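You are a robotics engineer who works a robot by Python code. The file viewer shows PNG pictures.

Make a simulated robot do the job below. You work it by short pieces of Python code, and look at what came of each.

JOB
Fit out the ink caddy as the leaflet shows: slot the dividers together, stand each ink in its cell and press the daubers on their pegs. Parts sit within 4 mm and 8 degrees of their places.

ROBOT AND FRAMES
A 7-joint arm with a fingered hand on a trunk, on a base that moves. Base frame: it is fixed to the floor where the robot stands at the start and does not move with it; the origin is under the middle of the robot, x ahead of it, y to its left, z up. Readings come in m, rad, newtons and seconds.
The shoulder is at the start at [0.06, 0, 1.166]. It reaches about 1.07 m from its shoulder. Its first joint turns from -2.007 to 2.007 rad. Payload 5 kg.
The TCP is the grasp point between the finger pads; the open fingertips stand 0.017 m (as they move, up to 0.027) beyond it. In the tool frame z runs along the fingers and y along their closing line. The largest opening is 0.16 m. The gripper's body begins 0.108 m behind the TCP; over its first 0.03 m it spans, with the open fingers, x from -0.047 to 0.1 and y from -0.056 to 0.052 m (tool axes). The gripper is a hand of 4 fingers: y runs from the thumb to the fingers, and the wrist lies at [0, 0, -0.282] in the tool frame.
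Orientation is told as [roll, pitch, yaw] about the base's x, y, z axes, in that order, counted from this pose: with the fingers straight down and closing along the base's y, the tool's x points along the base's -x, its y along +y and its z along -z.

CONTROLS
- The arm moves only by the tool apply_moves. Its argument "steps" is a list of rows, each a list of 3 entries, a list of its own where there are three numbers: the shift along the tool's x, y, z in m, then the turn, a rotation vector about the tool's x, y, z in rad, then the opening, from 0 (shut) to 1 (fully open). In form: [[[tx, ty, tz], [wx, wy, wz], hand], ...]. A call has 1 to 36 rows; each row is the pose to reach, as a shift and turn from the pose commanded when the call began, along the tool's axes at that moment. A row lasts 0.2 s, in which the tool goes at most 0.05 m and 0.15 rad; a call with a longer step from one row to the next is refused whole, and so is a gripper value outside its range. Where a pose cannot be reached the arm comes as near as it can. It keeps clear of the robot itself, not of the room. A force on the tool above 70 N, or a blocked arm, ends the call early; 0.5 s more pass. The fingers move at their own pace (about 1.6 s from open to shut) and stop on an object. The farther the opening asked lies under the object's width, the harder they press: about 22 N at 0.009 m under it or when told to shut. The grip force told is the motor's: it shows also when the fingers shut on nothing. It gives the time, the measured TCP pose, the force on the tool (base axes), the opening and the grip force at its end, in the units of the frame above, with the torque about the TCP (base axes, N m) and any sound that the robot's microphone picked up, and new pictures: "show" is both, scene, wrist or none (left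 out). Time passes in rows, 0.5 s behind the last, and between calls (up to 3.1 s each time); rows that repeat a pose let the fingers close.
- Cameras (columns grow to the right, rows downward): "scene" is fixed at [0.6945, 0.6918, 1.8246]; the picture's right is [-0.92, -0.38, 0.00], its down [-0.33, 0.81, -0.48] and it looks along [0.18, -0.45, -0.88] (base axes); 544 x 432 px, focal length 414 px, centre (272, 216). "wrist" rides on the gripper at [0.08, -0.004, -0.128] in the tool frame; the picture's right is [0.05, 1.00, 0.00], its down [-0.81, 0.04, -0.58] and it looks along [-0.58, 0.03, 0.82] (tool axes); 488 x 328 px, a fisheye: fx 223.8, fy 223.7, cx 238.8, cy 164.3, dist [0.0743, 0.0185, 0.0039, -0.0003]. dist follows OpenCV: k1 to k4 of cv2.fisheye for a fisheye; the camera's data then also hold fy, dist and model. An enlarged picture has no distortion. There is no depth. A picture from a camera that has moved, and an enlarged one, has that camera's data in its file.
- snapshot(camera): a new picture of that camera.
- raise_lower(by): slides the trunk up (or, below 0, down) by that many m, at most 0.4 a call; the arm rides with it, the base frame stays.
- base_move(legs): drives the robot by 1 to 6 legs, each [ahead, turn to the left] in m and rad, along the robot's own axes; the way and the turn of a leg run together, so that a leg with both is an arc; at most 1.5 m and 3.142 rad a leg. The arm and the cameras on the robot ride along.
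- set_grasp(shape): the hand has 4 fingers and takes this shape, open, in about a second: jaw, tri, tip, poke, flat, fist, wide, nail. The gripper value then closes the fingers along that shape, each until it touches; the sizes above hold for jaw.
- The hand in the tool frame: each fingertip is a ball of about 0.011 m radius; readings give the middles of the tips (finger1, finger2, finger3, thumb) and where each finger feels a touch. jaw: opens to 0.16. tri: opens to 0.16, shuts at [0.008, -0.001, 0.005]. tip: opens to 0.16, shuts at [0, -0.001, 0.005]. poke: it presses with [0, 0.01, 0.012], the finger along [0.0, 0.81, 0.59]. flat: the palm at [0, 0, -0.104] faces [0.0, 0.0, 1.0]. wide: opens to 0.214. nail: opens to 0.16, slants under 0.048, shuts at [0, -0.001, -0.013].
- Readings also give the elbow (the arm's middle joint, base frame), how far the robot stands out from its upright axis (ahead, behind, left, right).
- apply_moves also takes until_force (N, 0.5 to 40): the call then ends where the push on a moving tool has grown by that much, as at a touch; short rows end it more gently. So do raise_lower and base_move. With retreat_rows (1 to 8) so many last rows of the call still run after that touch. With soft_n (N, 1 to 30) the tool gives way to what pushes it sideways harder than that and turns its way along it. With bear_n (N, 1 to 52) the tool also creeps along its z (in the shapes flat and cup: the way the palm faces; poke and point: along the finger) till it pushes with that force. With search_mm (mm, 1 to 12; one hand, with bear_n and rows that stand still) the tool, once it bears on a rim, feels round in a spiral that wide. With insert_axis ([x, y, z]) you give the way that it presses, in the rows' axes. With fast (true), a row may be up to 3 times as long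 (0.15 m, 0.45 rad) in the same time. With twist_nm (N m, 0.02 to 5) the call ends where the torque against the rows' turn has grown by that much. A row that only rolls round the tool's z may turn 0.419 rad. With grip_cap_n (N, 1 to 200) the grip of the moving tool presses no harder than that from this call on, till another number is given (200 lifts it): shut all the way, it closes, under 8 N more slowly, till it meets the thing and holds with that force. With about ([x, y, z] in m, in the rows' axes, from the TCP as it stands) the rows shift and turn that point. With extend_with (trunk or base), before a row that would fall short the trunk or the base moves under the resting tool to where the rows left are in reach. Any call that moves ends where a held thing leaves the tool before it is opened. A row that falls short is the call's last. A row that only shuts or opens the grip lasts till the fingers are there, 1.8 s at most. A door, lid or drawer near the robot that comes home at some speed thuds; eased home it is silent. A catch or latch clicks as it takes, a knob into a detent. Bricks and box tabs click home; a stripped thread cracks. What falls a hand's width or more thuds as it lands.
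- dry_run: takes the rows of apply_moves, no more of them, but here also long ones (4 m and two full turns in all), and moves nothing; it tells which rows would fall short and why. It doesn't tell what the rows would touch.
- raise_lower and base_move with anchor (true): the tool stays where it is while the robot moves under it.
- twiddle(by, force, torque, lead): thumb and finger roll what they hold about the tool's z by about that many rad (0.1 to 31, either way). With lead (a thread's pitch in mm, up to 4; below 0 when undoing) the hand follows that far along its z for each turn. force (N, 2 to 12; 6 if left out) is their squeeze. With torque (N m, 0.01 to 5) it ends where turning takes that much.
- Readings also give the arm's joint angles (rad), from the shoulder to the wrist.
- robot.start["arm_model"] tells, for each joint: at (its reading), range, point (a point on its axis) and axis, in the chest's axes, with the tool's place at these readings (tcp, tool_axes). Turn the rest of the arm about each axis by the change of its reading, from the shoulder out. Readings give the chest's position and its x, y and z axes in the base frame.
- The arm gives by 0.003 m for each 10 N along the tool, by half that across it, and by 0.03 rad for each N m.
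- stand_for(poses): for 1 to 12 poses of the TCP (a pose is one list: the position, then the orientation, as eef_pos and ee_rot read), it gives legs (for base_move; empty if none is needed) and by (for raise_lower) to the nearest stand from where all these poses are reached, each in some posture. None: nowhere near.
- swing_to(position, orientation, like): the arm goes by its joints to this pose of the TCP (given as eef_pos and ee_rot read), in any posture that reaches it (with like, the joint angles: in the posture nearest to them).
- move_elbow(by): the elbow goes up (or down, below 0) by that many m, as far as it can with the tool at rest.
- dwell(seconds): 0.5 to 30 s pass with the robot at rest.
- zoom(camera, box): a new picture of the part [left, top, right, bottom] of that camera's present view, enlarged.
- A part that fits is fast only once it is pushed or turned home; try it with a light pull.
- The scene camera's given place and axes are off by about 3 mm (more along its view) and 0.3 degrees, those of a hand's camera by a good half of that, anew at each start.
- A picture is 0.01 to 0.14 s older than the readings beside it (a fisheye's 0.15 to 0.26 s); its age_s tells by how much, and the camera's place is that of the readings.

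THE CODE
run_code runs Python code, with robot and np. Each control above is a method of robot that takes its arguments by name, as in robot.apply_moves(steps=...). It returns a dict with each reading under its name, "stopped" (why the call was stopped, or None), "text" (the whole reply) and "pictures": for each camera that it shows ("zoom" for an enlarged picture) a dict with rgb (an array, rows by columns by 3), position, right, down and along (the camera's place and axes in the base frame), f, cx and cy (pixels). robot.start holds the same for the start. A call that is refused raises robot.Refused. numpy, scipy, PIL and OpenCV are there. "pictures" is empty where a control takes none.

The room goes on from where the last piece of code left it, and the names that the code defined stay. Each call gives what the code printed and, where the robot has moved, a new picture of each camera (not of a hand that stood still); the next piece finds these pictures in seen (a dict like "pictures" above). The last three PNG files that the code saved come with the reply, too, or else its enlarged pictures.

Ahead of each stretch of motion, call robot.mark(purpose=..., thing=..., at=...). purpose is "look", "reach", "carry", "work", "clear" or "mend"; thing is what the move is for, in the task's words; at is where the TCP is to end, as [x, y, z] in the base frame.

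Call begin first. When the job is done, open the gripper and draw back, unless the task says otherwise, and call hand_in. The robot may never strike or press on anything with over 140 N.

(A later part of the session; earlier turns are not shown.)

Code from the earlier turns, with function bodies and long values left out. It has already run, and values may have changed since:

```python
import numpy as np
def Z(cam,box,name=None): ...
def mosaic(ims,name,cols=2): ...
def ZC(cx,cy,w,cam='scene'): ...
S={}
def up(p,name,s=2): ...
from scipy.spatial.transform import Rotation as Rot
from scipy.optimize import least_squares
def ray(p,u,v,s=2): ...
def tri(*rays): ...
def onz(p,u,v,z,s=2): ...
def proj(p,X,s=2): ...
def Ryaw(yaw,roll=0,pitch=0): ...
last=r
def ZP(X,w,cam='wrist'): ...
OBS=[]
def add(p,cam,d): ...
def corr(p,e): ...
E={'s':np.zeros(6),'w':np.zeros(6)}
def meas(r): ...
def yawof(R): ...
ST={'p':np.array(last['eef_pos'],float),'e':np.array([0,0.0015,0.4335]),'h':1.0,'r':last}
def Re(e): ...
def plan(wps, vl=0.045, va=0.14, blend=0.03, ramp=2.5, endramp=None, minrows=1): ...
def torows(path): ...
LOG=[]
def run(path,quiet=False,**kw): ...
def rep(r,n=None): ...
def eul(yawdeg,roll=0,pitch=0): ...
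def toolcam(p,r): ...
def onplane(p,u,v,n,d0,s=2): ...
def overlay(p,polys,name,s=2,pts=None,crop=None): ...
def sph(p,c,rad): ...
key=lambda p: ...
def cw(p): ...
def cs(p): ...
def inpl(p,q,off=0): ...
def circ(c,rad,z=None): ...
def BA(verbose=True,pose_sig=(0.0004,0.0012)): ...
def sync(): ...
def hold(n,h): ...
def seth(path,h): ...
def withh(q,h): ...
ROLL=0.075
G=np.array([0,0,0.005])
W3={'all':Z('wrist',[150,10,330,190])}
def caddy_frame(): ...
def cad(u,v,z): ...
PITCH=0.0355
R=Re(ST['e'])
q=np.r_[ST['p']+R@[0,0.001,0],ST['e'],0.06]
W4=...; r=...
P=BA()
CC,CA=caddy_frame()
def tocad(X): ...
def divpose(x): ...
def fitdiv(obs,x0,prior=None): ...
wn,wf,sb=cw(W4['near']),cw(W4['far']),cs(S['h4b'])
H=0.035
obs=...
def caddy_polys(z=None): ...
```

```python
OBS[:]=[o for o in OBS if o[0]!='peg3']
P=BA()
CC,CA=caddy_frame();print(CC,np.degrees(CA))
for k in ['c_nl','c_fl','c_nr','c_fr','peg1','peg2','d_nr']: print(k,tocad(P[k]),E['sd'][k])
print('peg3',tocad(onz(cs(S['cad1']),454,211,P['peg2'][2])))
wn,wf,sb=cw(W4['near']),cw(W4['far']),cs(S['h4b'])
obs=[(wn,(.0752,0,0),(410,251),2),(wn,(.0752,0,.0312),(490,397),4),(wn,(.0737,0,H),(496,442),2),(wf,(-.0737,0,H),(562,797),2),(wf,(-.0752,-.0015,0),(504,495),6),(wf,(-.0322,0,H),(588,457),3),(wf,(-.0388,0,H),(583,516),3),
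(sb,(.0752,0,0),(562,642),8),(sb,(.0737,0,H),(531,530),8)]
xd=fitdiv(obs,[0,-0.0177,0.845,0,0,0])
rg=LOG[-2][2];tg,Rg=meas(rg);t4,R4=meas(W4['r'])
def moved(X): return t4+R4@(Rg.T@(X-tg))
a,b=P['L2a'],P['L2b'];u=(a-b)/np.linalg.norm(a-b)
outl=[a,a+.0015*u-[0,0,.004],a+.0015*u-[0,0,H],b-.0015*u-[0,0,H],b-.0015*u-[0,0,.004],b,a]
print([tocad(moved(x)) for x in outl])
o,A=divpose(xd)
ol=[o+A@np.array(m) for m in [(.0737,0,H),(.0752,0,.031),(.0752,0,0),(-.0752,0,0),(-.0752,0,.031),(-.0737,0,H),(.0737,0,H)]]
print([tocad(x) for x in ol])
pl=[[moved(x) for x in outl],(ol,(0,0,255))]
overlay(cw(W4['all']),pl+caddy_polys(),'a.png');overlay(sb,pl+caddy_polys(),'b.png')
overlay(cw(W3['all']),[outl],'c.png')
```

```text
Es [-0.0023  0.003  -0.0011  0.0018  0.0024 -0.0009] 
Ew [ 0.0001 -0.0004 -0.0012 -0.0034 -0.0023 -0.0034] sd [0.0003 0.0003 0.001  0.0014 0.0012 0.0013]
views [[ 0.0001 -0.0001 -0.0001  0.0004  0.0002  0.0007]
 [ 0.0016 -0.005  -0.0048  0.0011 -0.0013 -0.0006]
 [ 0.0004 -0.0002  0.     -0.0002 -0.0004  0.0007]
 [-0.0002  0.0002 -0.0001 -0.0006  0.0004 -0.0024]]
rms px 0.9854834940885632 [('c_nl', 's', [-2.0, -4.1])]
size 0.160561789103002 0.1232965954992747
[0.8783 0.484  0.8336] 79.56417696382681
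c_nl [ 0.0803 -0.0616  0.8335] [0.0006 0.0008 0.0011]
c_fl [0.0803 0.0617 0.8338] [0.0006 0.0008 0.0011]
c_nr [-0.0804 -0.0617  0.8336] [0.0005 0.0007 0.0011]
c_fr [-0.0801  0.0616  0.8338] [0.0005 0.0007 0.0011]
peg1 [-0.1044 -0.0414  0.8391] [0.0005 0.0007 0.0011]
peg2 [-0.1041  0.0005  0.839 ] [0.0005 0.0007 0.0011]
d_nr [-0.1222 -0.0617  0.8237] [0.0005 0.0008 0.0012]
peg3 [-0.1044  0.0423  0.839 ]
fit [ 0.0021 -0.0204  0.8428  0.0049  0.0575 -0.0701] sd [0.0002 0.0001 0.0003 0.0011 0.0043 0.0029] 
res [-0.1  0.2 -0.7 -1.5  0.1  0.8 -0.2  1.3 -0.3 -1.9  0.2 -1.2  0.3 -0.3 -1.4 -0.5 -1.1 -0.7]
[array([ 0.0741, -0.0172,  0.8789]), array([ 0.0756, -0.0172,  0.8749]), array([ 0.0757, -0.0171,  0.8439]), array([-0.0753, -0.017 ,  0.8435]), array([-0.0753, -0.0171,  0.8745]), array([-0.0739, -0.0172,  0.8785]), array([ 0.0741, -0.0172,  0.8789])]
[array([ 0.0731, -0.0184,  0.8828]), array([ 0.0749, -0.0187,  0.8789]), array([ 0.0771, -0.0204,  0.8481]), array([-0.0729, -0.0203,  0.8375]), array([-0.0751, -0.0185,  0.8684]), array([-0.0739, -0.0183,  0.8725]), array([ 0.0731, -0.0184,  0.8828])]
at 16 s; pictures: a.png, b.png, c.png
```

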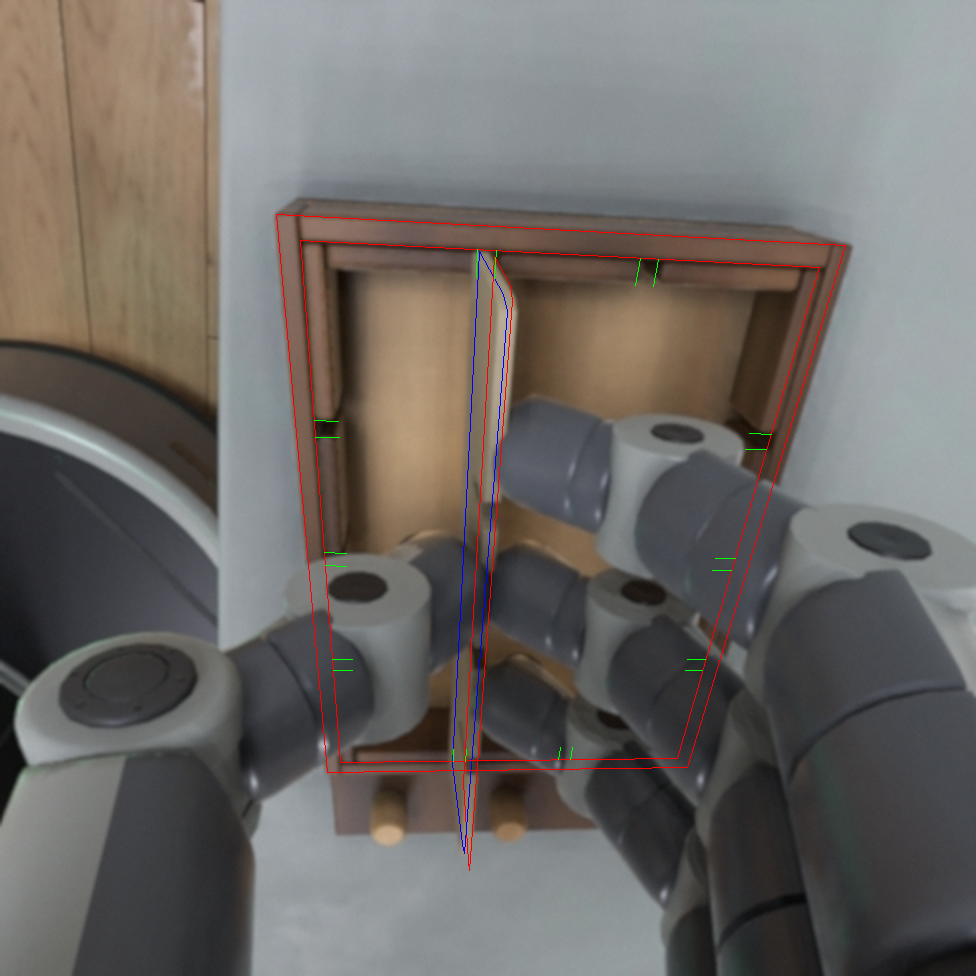

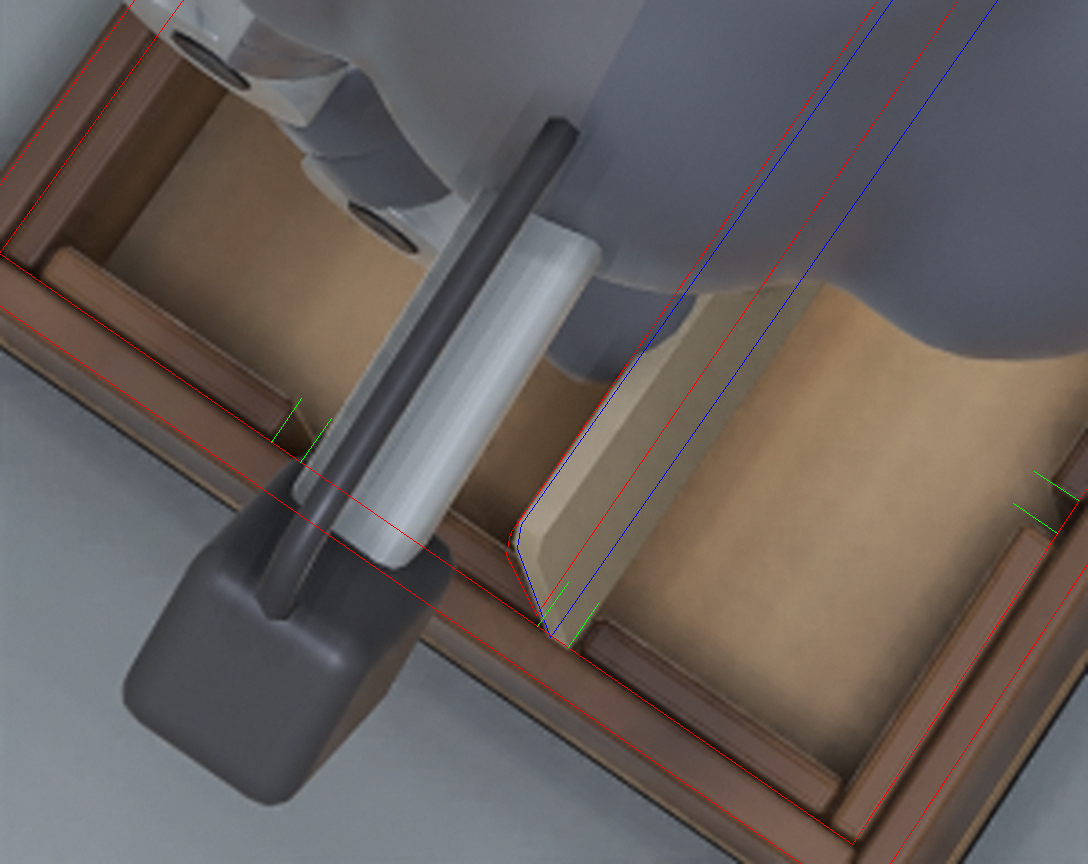

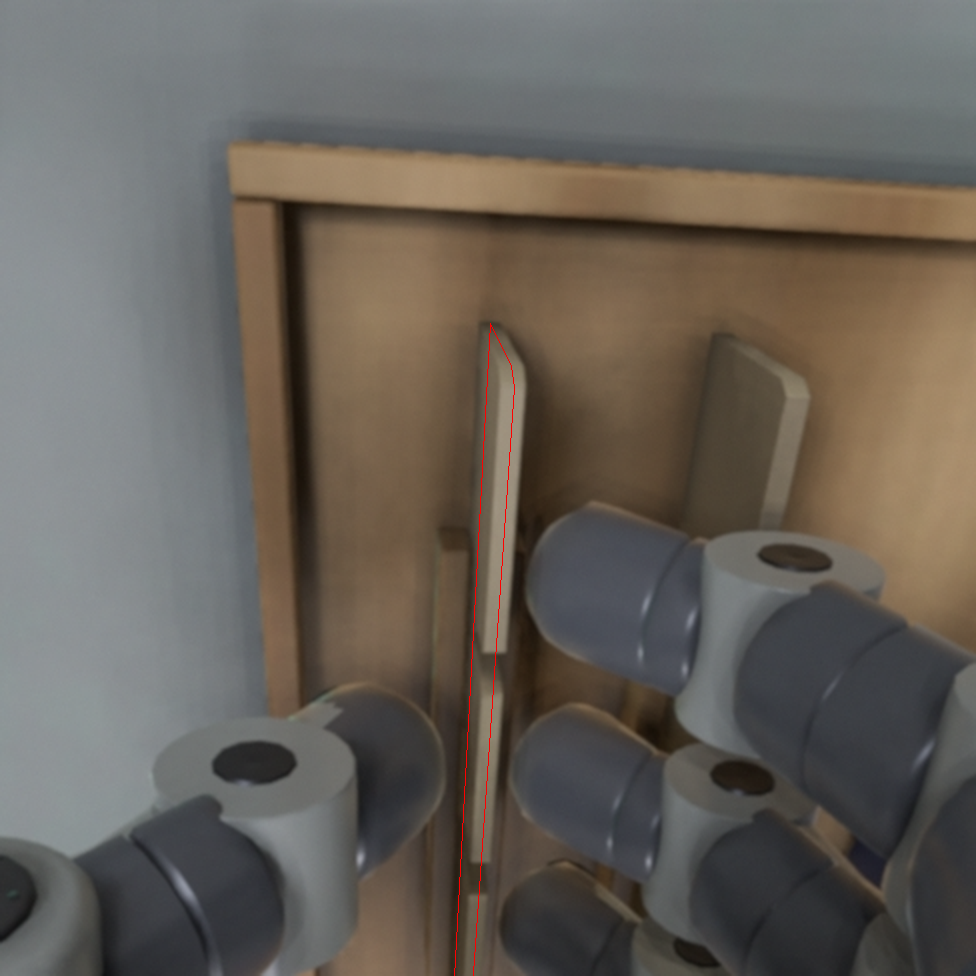

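```python
W4['g2']=Z('wrist',[265,35,345,115]); up(W4['g2'],'a.png')
W4['g3']=Z('wrist',[175,35,235,145]); up(W4['g3'],'b.png')
zr=CC[2]
for n_,p,q in [('wall in',wn,(430,248)),('wall out',wn,(430,163)),('pad L',wn,(470,290)),('pad R',wn,(929,305)),('pad in',wn,(700,338)),('far wall in',wf,(400,477)),('far wall out',wf,(400,514)),('farpad in',wf,(400,438))]:
    print(n_,tocad(onz(p,*q,zr)))
# floor height from far pad's foot
U3=np.array([np.cos(CA),np.sin(CA),0]);V3=np.array([np.sin(CA),-np.cos(CA),0])
print('floor',tocad(onplane(wf,470,274,U3,U3@CC-0.0703)), tocad(onplane(wf,470,274,U3,U3@CC-0.0713)))
print('peg base',tocad(onplane(wf,292,567,U3,U3@CC-0.1044+0.006)))
```

```text
wall in [ 0.0755 -0.0179  0.8336]
wall out [ 0.0805 -0.0182  0.8336]
pad L [ 0.0731 -0.0151  0.8336]
pad R [0.0736 0.0167 0.8336]
pad in [0.0709 0.001  0.8336]
far wall in [-0.0758 -0.031   0.8336]
far wall out [-0.0807 -0.031   0.8336]
farpad in [-0.0709 -0.0311  0.8336]
floor [-0.0703 -0.024   0.8112] [-0.0713 -0.024   0.81  ]
peg base [-0.0984 -0.0416  0.8233]
at 16 s; pictures: a.png, b.png
```

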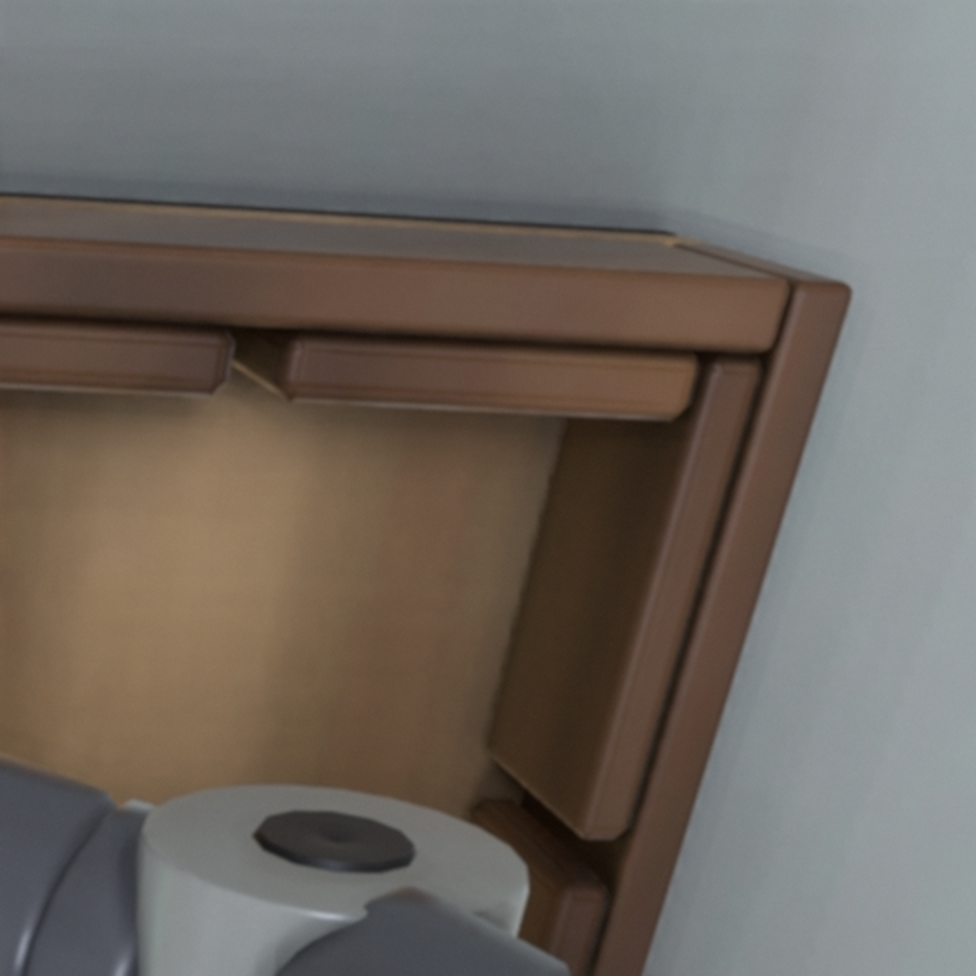

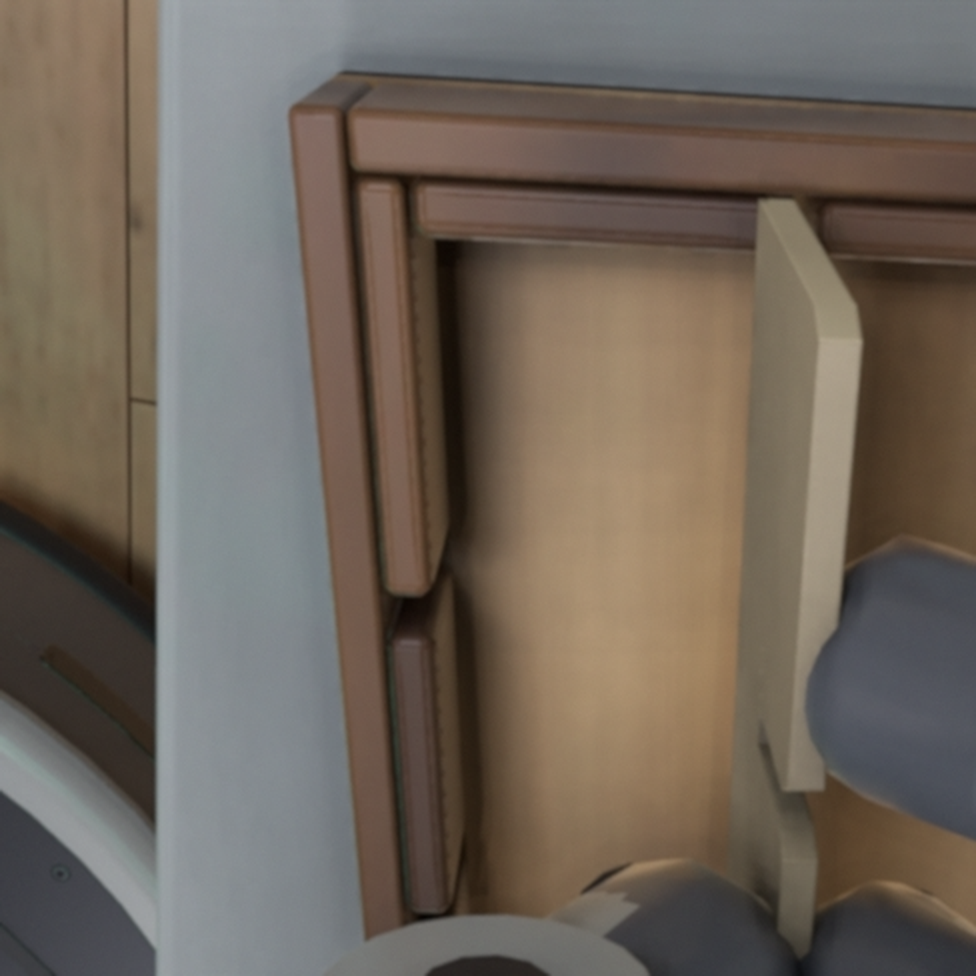

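```python
g2,g3=cw(W4['g2']),cw(W4['g3'])
for n_,p,q in [('L outer',g3,(290,112)),('L wall in',g3,(349,135)),('L pad in',g3,(413,205)),('L outer low',g3,(361,900)),('Lpad end',g3,(408,597)),('Lpad2 start',g3,(410,633)),('Lpad2 end',g3,(432,913)),('midpad L',g3,(822,225)),('midpad R',g2,(234,355)),('pad3 L',g2,(288,360)),('R pad in',g2,(697,378)),('R wall in',g2,(783,315)),('R outer',g2,(852,292)),('R outer low',g2,(643,970)),('Rpad end',g2,(603,839)),('Rpad2',g2,(585,882)),('far outer',wf,(65,490)),('far wall in',wf,(117,490)),('far pad',wf,(170,455))]:
    print(n_,tocad(onz(p,*q,zr)))
for n_,p,q in [('g1a',S['cad2'],(341,533)),('g1b',S['cad2'],(368,551)),('g2a',S['cad2'],(537,664)),('g2b',S['cad2'],(561,684)),('f1a',S['cad2'],(295,218)),('f1b',S['cad2'],(317,195)),('n1a',S['cad2'],(882,612)),('n1b',S['cad2'],(903,587)),('n2a',S['cad2'],(1014,408)),('n2b',S['cad2'],(1037,385)),('r1a',S['cad1'],(457,445)),('r1b',S['cad1'],(483,465)),('r2a',S['cad1'],(645,566)),('r2b',S['cad1'],(668,585)),('f3a',S['cad1'],(155,513)),('f3b',S['cad1'],(135,537))]:
    print(n_,tocad(onz(cs(p),*q,zr)))
```

```text
L outer [ 0.0799 -0.0616  0.8336]
L wall in [ 0.0784 -0.0567  0.8336]
L pad in [ 0.0732 -0.0516  0.8336]
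L outer low [ 0.0036 -0.0618  0.8336]
Lpad end [ 0.0379 -0.0544  0.8336]
Lpad2 start [ 0.0343 -0.0544  0.8336]
Lpad2 end [ 0.0021 -0.0541  0.8336]
midpad L [ 0.0733 -0.015   0.8336]
midpad R [0.0736 0.0166 0.8336]
pad3 L [0.0735 0.0208 0.8336]
R pad in [0.0737 0.0526 0.8336]
R wall in [0.0782 0.0578 0.8336]
R outer [0.08   0.0626 0.8336]
R outer low [0.0266 0.0626 0.8336]
Rpad end [0.0382 0.0555 0.8336]
Rpad2 [0.0344 0.055  0.8336]
far outer [-0.0769 -0.0617  0.8336]
far wall in [-0.077  -0.057   0.8336]
far pad [-0.0726 -0.052   0.8336]
g1a [0.0731 0.0202 0.8336]
g1b [0.073  0.0152 0.8336]
g2a [ 0.0726 -0.0159  0.8336]
g2b [ 0.073  -0.0206  0.8336]
f1a [0.0389 0.0549 0.8336]
f1b [0.0342 0.0542 0.8336]
n1a [ 0.0384 -0.0549  0.8336]
n1b [ 0.0337 -0.0554  0.8336]
n2a [ 0.0027 -0.0545  0.8336]
n2b [-0.0021 -0.0555  0.8336]
r1a [-0.0735  0.0207  0.8336]
r1b [-0.073   0.0153  0.8336]
r2a [-0.0733 -0.0157  0.8336]
r2b [-0.0727 -0.0205  0.8336]
f3a [-0.0382  0.0546  0.8336]
f3b [-0.0332  0.055   0.8336]
at 16 s; pictures: none, as the robot has not moved
```

```python
PITCH=0.036
def tool_for(xnow,xwant,r,pose=divpose):
    o,A=pose(xnow);o2,A2=pose(xwant);t,R=meas(r)
    dR=A2@A.T
    t2=o2+dR@(t-o);e=yawof(dR@R);e[2]+=2*np.pi*np.round((ST['e'][2]-e[2])/(2*np.pi))
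    return t2,e
xd=fitdiv(obs[:7],xd)
sync()
t2,e2=tool_for(xd,[0,-0.0172,zr+0.0035,0,0,0],W4['r']);print(t2-ST['p'],e2-ST['e'])
path=plan([(t2,e2,0)],vl=0.004,va=0.03,ramp=1.5,minrows=3)
r=run(path+[path[-1]]);print(r['fingertips'])
W5={'r':r,'near':Z('wrist',[205,35,285,115]),'far':Z('wrist',[188,160,268,240])}
up(W5['near'],'a.png');up(W5['far'],'b.png')
S['h5']=ZC(221,342,50); up(S['h5'],'c.png')
```

```text
fit [ 0.0021 -0.0203  0.8428  0.0049  0.0571 -0.0706] sd [0.0002 0.0001 0.0003 0.0011 0.0043 0.0029] 
res [ 0.1  0.  -0.7 -1.5  0.2  0.9 -0.2  1.3 -0.3 -1.9  0.2 -1.1  0.3 -0.3]
[ 0.0012  0.0003 -0.0068] [ 0.057  -0.0708 -0.0047]
t=17.2 rows=5 pos=[0.8646, 0.5045, 0.8751] rot=[0.137, -0.075, -1.754] err_mm=[0.2 0.3 1.5] derot=[-0.001 -0.008  0.002] F=[-0.6, -0.3, 0.2] T=[0.01, 0.02, 0.03] w=0.0001 ff=21.9 stop=None
   | touch: [[0.0302, 0.0016, 0.0049], [0.0002, 0.0028, 0.0052], [-0.0303, 0.0021, 0.0057], [-0.0008, -0.0012, 0.0042]]
   | joints allow a turn about the tool's z of: [3.491, -4.189]
[[0.03, 0.0084, 0.0055], [-0.0004, 0.0089, 0.0056], [-0.0296, 0.0091, 0.0059], [0.0, -0.0099, 0.0031]]
at 17 s; pictures: scene, wrist, a.png, b.png, c.png
```

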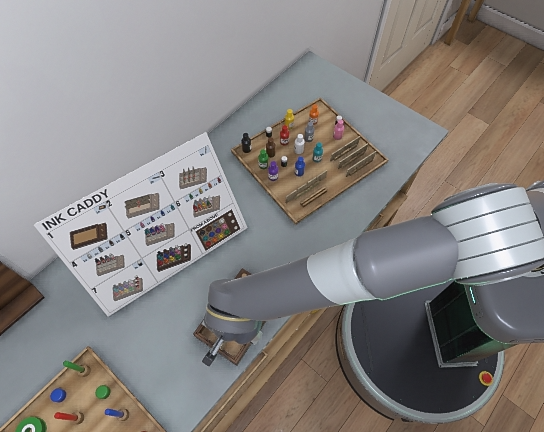

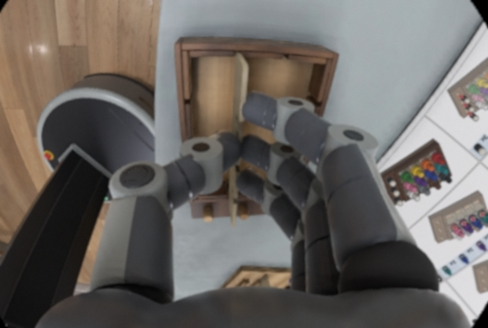

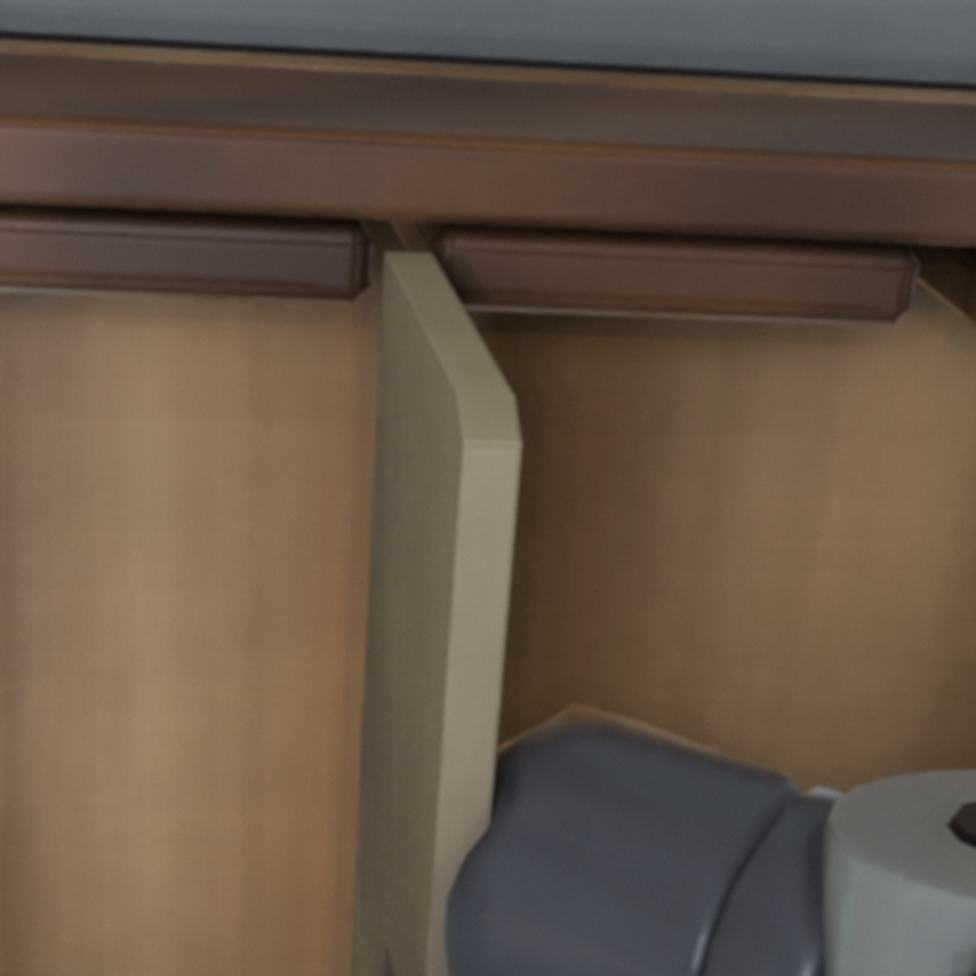

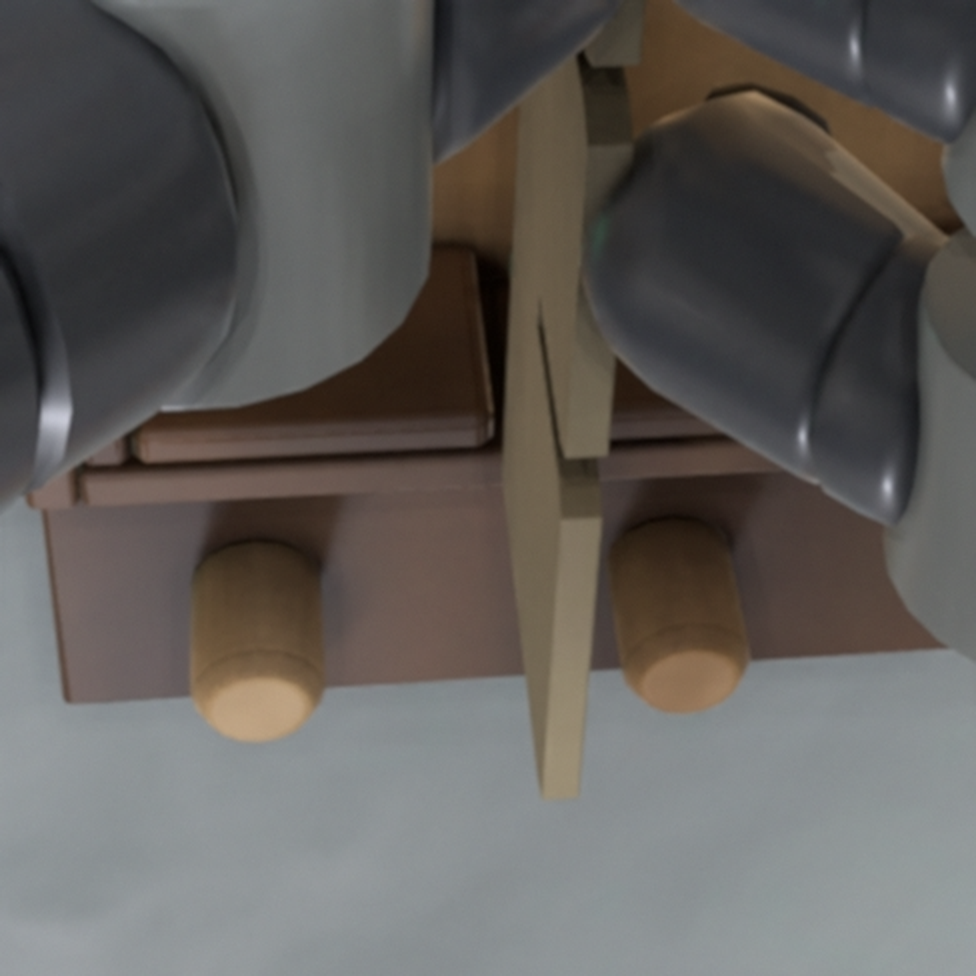

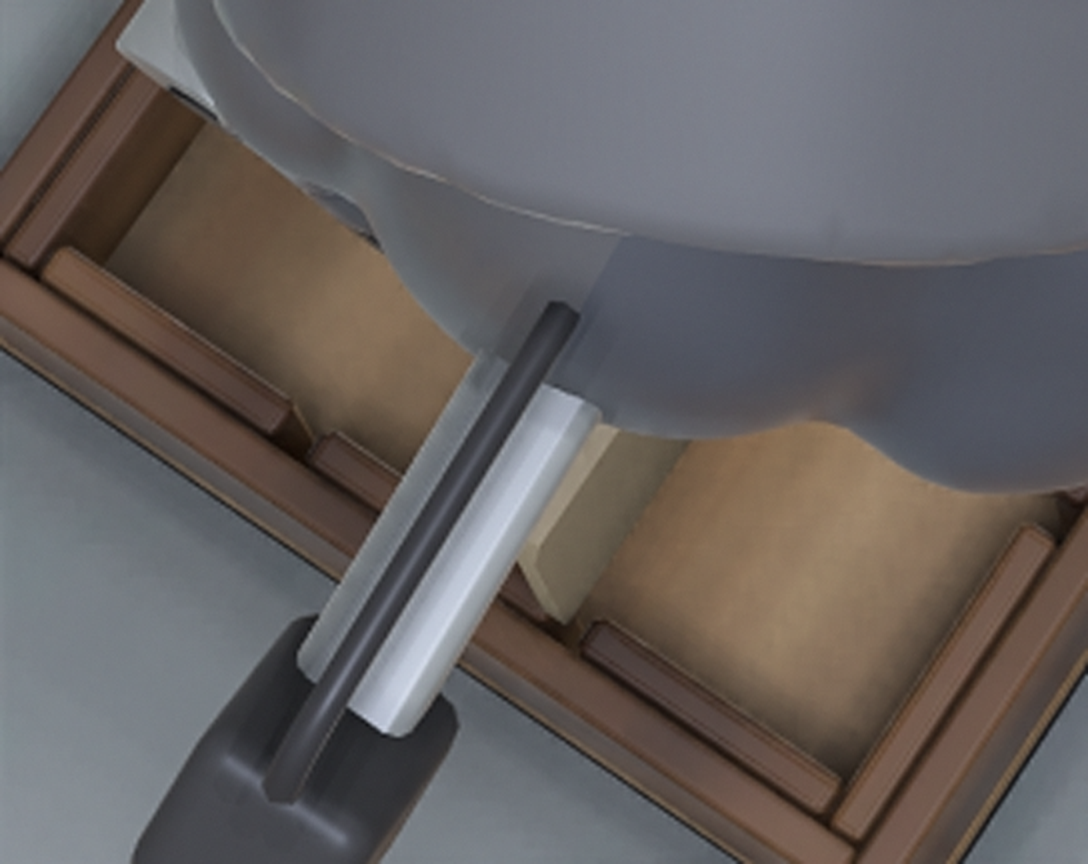

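```python
wn,wf=cw(W5['near']),cw(W5['far'])
def longobs(wn,wf,q):
    M=[(wn,(.0752,0,0),2),(wn,(.0752,0,.0312),4),(wn,(.0737,0,H),2),(wf,(-.0737,0,H),2),(wf,(-.0752,-.0015,0),6),(wf,(-.0322,0,H),3),(wf,(-.0388,0,H),3)]
    return [(p,m,uv,s) for (p,m,s),uv in zip(M,q) if uv is not None]
xd=fitdiv(longobs(wn,wf,[(408,252),(486,398),(492,442),(561,797),(503,495),(586,457),(580,516)]),xd)
for n_,p,q in [('gL',wn,(368,255)),('gR',wn,(437,258)),('padR end',wn,(918,278)),('wall in',wn,(400,221)),('wall out',wn,(400,135)),('far gL',wf,(494,430)),('far wall in',wf,(470,452)),('far wall out',wf,(470,489)),('far outer',wf,(27,497))]:
    print(n_,tocad(onz(p,*q,zr)))
o,A=divpose(xd);print([tocad(o+A@np.array(m)) for m in[(.0752,0,0),(-.0752,0,0)]])
```

```text
fit [-0.0015 -0.0164  0.8391 -0.0001 -0.0028  0.0079] sd [0.0002 0.0001 0.0003 0.0012 0.0043 0.0029] 
res [ 0.1 -0.  -0.6 -1.6  0.1  1.  -0.4  1.4 -0.2 -1.9  0.2 -1.2  0.7 -0.3]
gL [ 0.0724 -0.0183  0.8336]
gR [ 0.0724 -0.0138  0.8336]
padR end [0.0723 0.018  0.8336]
wall in [ 0.0744 -0.0163  0.8336]
wall out [ 0.0791 -0.0166  0.8336]
far gL [-0.0761 -0.0181  0.8336]
far wall in [-0.079  -0.0202  0.8336]
far wall out [-0.0843 -0.0201  0.8336]
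far outer [-0.0817 -0.061   0.8336]
[array([ 0.0737, -0.0164,  0.8385]), array([-0.0767, -0.0164,  0.8397])]
at 17 s; pictures: none, as the robot has not moved
```

```python
def down(dz,lat=(0,0),f=4,step=0.004,h=None,latfrac=0.1,**kw):
    h=ST['h'] if h is None else h
    n=int(np.ceil(abs(dz)/step));L=lat[0]*U3+lat[1]*V3
    path=[np.r_[ST['p']+L*min(1,(i+1)/n/latfrac)-np.array([0,0,dz*(i+1)/n]),ST['e'],h] for i in range(n)]
    return run(path,until_force=f,**kw)
z0=ST['r']['eef_pos'][2]
r=down(0.030,(0.00025,0.00035),f=4);print(z0-r['eef_pos'][2],r['fingertips'])
W6={'r':r,'near':Z('wrist',[205,35,285,115]),'far':Z('wrist',[188,160,268,240])}
up(W6['near'],'a.png');up(W6['far'],'b.png')
```

```text
t=19.6 rows=8 pos=[0.8638, 0.5052, 0.8491] rot=[0.137, -0.073, -1.754] err_mm=[0. 0. 0.] derot=[-0.001 -0.006  0.002] F=[-0.6, 0.1, 2.1] T=[0.08, -0.01, -0.04] w=0.0001 ff=22.0 stop=stopped in row 8: the force on the tool changed by as much as was asked; the commanded pose now lies on the row's line, as far along as the tool got
   | touch: [[0.0299, 0.002, 0.0048], [-0.0003, 0.002, 0.0049], [-0.0304, 0.0019, 0.0045], [-0.0002, -0.0006, 0.004]]
   | joints allow a turn about the tool's z of: [3.491, -4.189]
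   | stopped in row 8: the force on the tool changed by as much as was asked; the commanded pose now lies on the row's line, as far along as the tool got
0.026000000000000023 [[0.03, 0.0084, 0.0055], [-0.0004, 0.0089, 0.0056], [-0.0296, 0.0091, 0.0059], [0.0, -0.0099, 0.0031]]
at 20 s; pictures: scene, wrist, a.png, b.png
```

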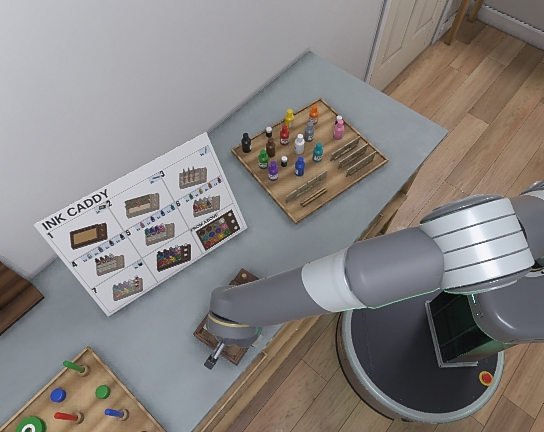

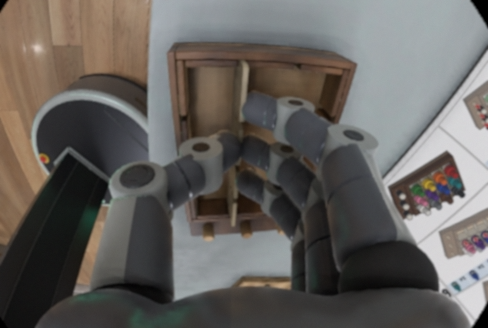

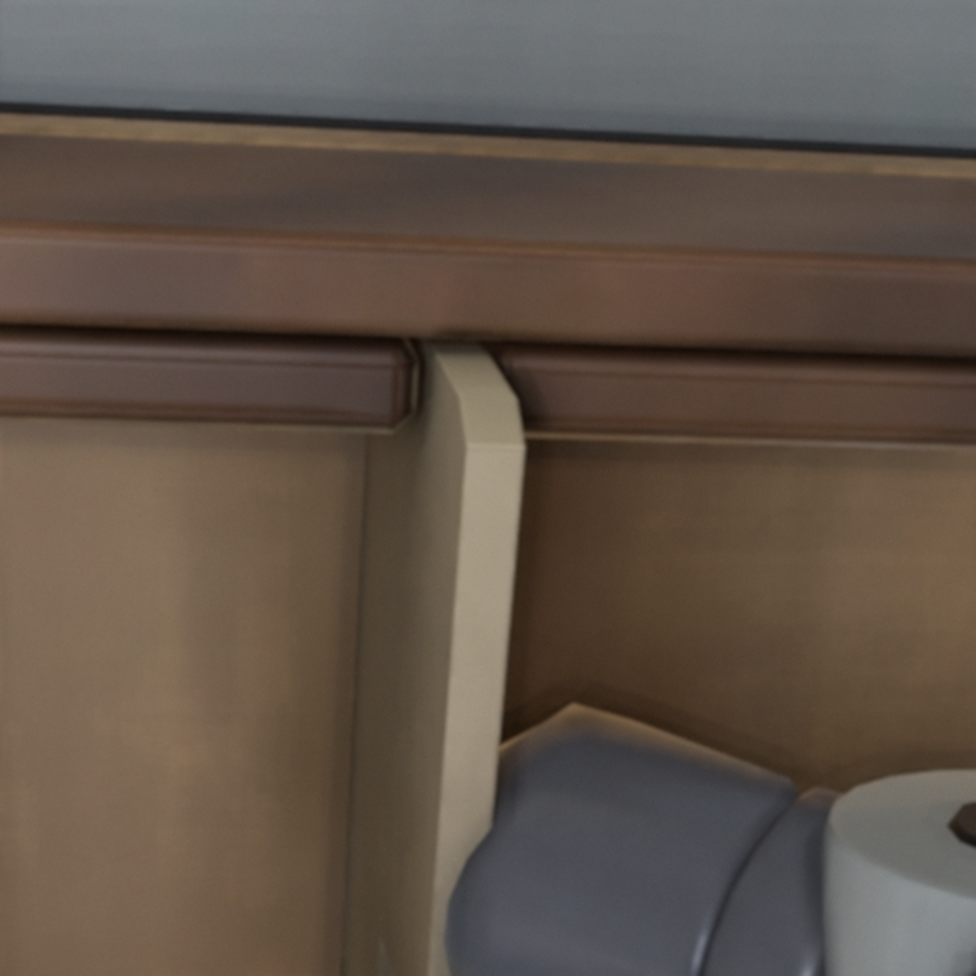

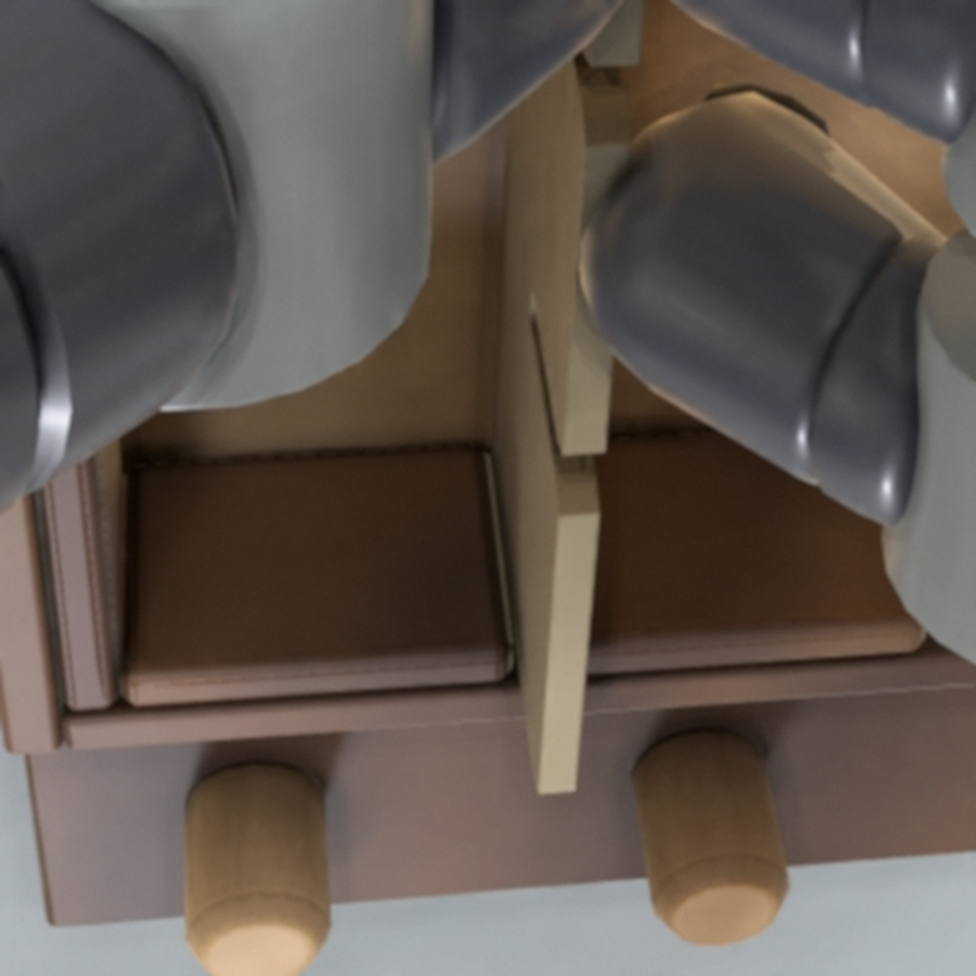

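```python
def T(p,R):
    M=np.eye(4);M[:3,:3]=R;M[:3,3]=p;return M
starts=[T(np.array(last['eef_pos']),Re([0,0.0015,0.4335]))]+[T(*meas(LOG[i][2])) for i in range(4)]+[T(LOG[4][0],Re(LOG[4][1]))]
rels=[np.linalg.inv(s)@T(l[0],Re(l[1])) for s,l in zip(starts,LOG)]
def skew(v): return np.array([[0,-v[2],v[1]],[v[2],0,-v[0]],[-v[1],v[0],0]])
KF={'P':np.diag([.003**2]*3+[.006**2]*3)}
def kf(Cprev,C,r,stopdir=None):
    F=np.eye(6);F[:3,3:]=-skew(C[:3,3]-Cprev[:3,3]);Pm=F@KF['P']@F.T+np.diag([.0001**2]*3+[.0001**2]*3)
    if stopdir is not None: Pm[:3,:3]+=np.outer(stopdir,stopdir)*0.01**2
    t,R=meas(r);y=np.r_[t-C[:3,3],Rot.from_matrix(R@C[:3,:3].T).as_rotvec()]
    f=np.linalg.norm(r['force'])
    Rm=np.diag([.0009**2+(0.0002*max(0,f-1.5))**2]*3+[.005**2]*3);K=Pm@np.linalg.inv(Pm+Rm);d=K@y;KF['P']=(np.eye(6)-K)@Pm
    return T(C[:3,3]+d[:3],Rot.from_rotvec(d[3:]).as_matrix()@C[:3,:3]),y
C=starts[0]
for i,(rel,l) in enumerate(zip(rels,LOG)):
    C,y=kf(C,C@rel,l[2],np.array([0,0,1.]) if l[2]['stopped'] else None);print(i,np.round(y*1e3,1))
Cb=C
for i in range(5,-1,-1):
    t,R=meas(LOG[i][2]);print(i,'resid',np.round((t-Cb[:3,3])*1e3,1),np.round(Rot.from_matrix(R@Cb[:3,:3].T).as_rotvec()*1e3,1));Cb=Cb@np.linalg.inv(rels[i])
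def setC(C):
    e=yawof(C[:3,:3]);e[2]+=2*np.pi*np.round((ST['e'][2]-e[2])/(2*np.pi));ST['p']=C[:3,3].copy();ST['e']=e
setC(C);print(ST['p'],ST['e'],np.sqrt(np.diag(KF['P'])))
def run(path,quiet=False,**kw):
    C0=T(ST['p'],Re(ST['e']))
    r=robot.apply_moves(steps=torows(path),**kw)
    q=path[-1];sd=None
    if r['stopped']:
        pts=np.array([np.r_[ST['p'],ST['e'],ST['h']]]+list(path));t=np.array(r['eef_pos']);best=None
        for a,b in zip(pts[:-1],pts[1:]):
            d=b[:3]-a[:3];L=np.linalg.norm(d)
            if L<1e-6: continue
            s=np.clip((t-a[:3])@d/L**2,0,1);x=a+(b-a)*s;dist=np.linalg.norm(x[:3]-t)
            if best is None or dist<best[0]: best=(dist,x,d/L)
        if best: q,sd=best[1],best[2]
    ST['r']=r;ST['h']=q[6];ST['p']=q[:3].copy();ST['e']=q[3:6].copy()
    if not quiet: rep(r,len(path))
    C,y=kf(C0,T(ST['p'],Re(ST['e'])),r,sd);setC(C)
    LOG.append((ST['p'].copy(),ST['e'].copy(),r))
    return r
def rep(r,n=None):
    de=(np.array(r['ee_rot'])-ST['e']+np.pi)%(2*np.pi)-np.pi
    print(f"t={r['time']} rows={n} pos={r['eef_pos']} rot={r['ee_rot']} err_mm={np.round((np.array(r['eef_pos'])-ST['p'])*1e3,1)} derot={np.round(de,3)} F={r['force']} T={r['ft_torque']} w={r['width']} ff={r['finger_force']} stop={(r['stopped'] or '')[:70]}")
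    known=('time','eef_pos','ee_rot','force','ft_torque','width','finger_force','shape','fingertips','joint angles','elbow','trunk travel','robot x','stands out','chest','joints allow','stopped in')
    for l in r['text'].split('\n'):
        if not l.startswith(known): print('   |',l)
```

```text
0 [1.5 0.4 0.3 1.4 6.2 0.5]
1 [-1.5  0.9  0.5  1.2  0.3  1.4]
2 [-1.1 -0.3  1.1  0.4 -0.3  0.9]
3 [ 0.2 -0.2 -3.2  3.2 -7.  -1.6]
4 [ 0.3  0.2  0.1 -1.6 -3.4  0.5]
5 [ 0.1 -0.  -1.4  0.5 -3.2  0.7]
5 resid [ 0.1 -0.  -0. ] [ 0.5 -2.7  0.7]
4 resid [0.2 0.1 1.5] [-1.5 -2.3  0.7]
3 resid [-0.1 -0.2 -0. ] [ 6.5 -4.8 -0.9]
2 resid [-0.9 -0.1  2.6] [3.6 1.8 1.3]
1 resid [-0.5  0.7  1.8] [3.6 1.8 1.3]
0 resid [ 1.2 -0.4  1.3] [2.9 4.5 0.3]
[0.8637 0.5052 0.8491] [ 0.1344 -0.074  -1.7545] [0.0005 0.0004 0.0009 0.0014 0.0019 0.0013]
at 20 s; pictures: none, as the robot has not moved
```

```python
ROLL=0.137;G=np.array([0,0,0.0045])
robot.mark(purpose='clear',thing='long divider',at=(ST['p']+[0,0,0.05]).tolist())
r=run(hold(2,0.07))
a,b=P['L1a'],P['L1b'];c=(a+b)/2;u=(a-b)/np.linalg.norm(a-b)
yawL=np.degrees(np.arctan2(u[1],u[0]))-180
e=eul(yawL,ROLL);g=c+0.0177*u-[0,0,0.0075];tgt=g-Re(e)@G;print(tgt,P['L1a'],P['blue'])
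robot.mark(purpose='reach',thing='second long divider',at=tgt.tolist())
path=plan([(ST['p']+[0,0,0.065],ST['e'],0.07),(tgt+[0,0,0.075],e,0.07),(tgt+[0,0,0.026],e,0.07)],vl=0.045,blend=[0.04,0.035],ramp=4,endramp=4)
r=run(path)
W7={'r':r,'all':Z('wrist',[150,20,350,220])}
a,b=P['L1a'],P['L1b']
outl=[a,a+.0015*u-[0,0,.004],a+.0015*u-[0,0,H],b-.0015*u-[0,0,H],b-.0015*u-[0,0,.004],b,a]
overlay(cw(W7['all']),[outl,circ(P['blue'],.008)],'a.png')
S['h7']=ZC(238,316,110); up(S['h7'],'b.png')
```

```text
t=21.6 rows=2 pos=[0.8638, 0.5054, 0.8488] rot=[0.137, -0.075, -1.754] err_mm=[ 0.1  0.2 -0.3] derot=[ 0.003 -0.001  0.001] F=[0.1, 0.1, 0.2] T=[0.01, -0.04, 0.02] w=0.0122 ff=0.0 stop=
   | mean force: [-0.28, -0.09, 0.41]
[0.8584 0.069  0.8387] [0.8878 0.117  0.8418] [0.8895 0.0049 0.8754]
t=25.2 rows=16 pos=[0.8589, 0.0686, 0.8645] rot=[0.136, 0.0, -2.105] err_mm=[ 0.5 -0.4 -0.2] derot=[-0.001  0.     0.004] F=[-0.3, 0.9, -0.4] T=[-0.02, 0.02, 0.02] w=0.0123 ff=0.0 stop=
at 25 s; pictures: scene, wrist, a.png, b.png
```

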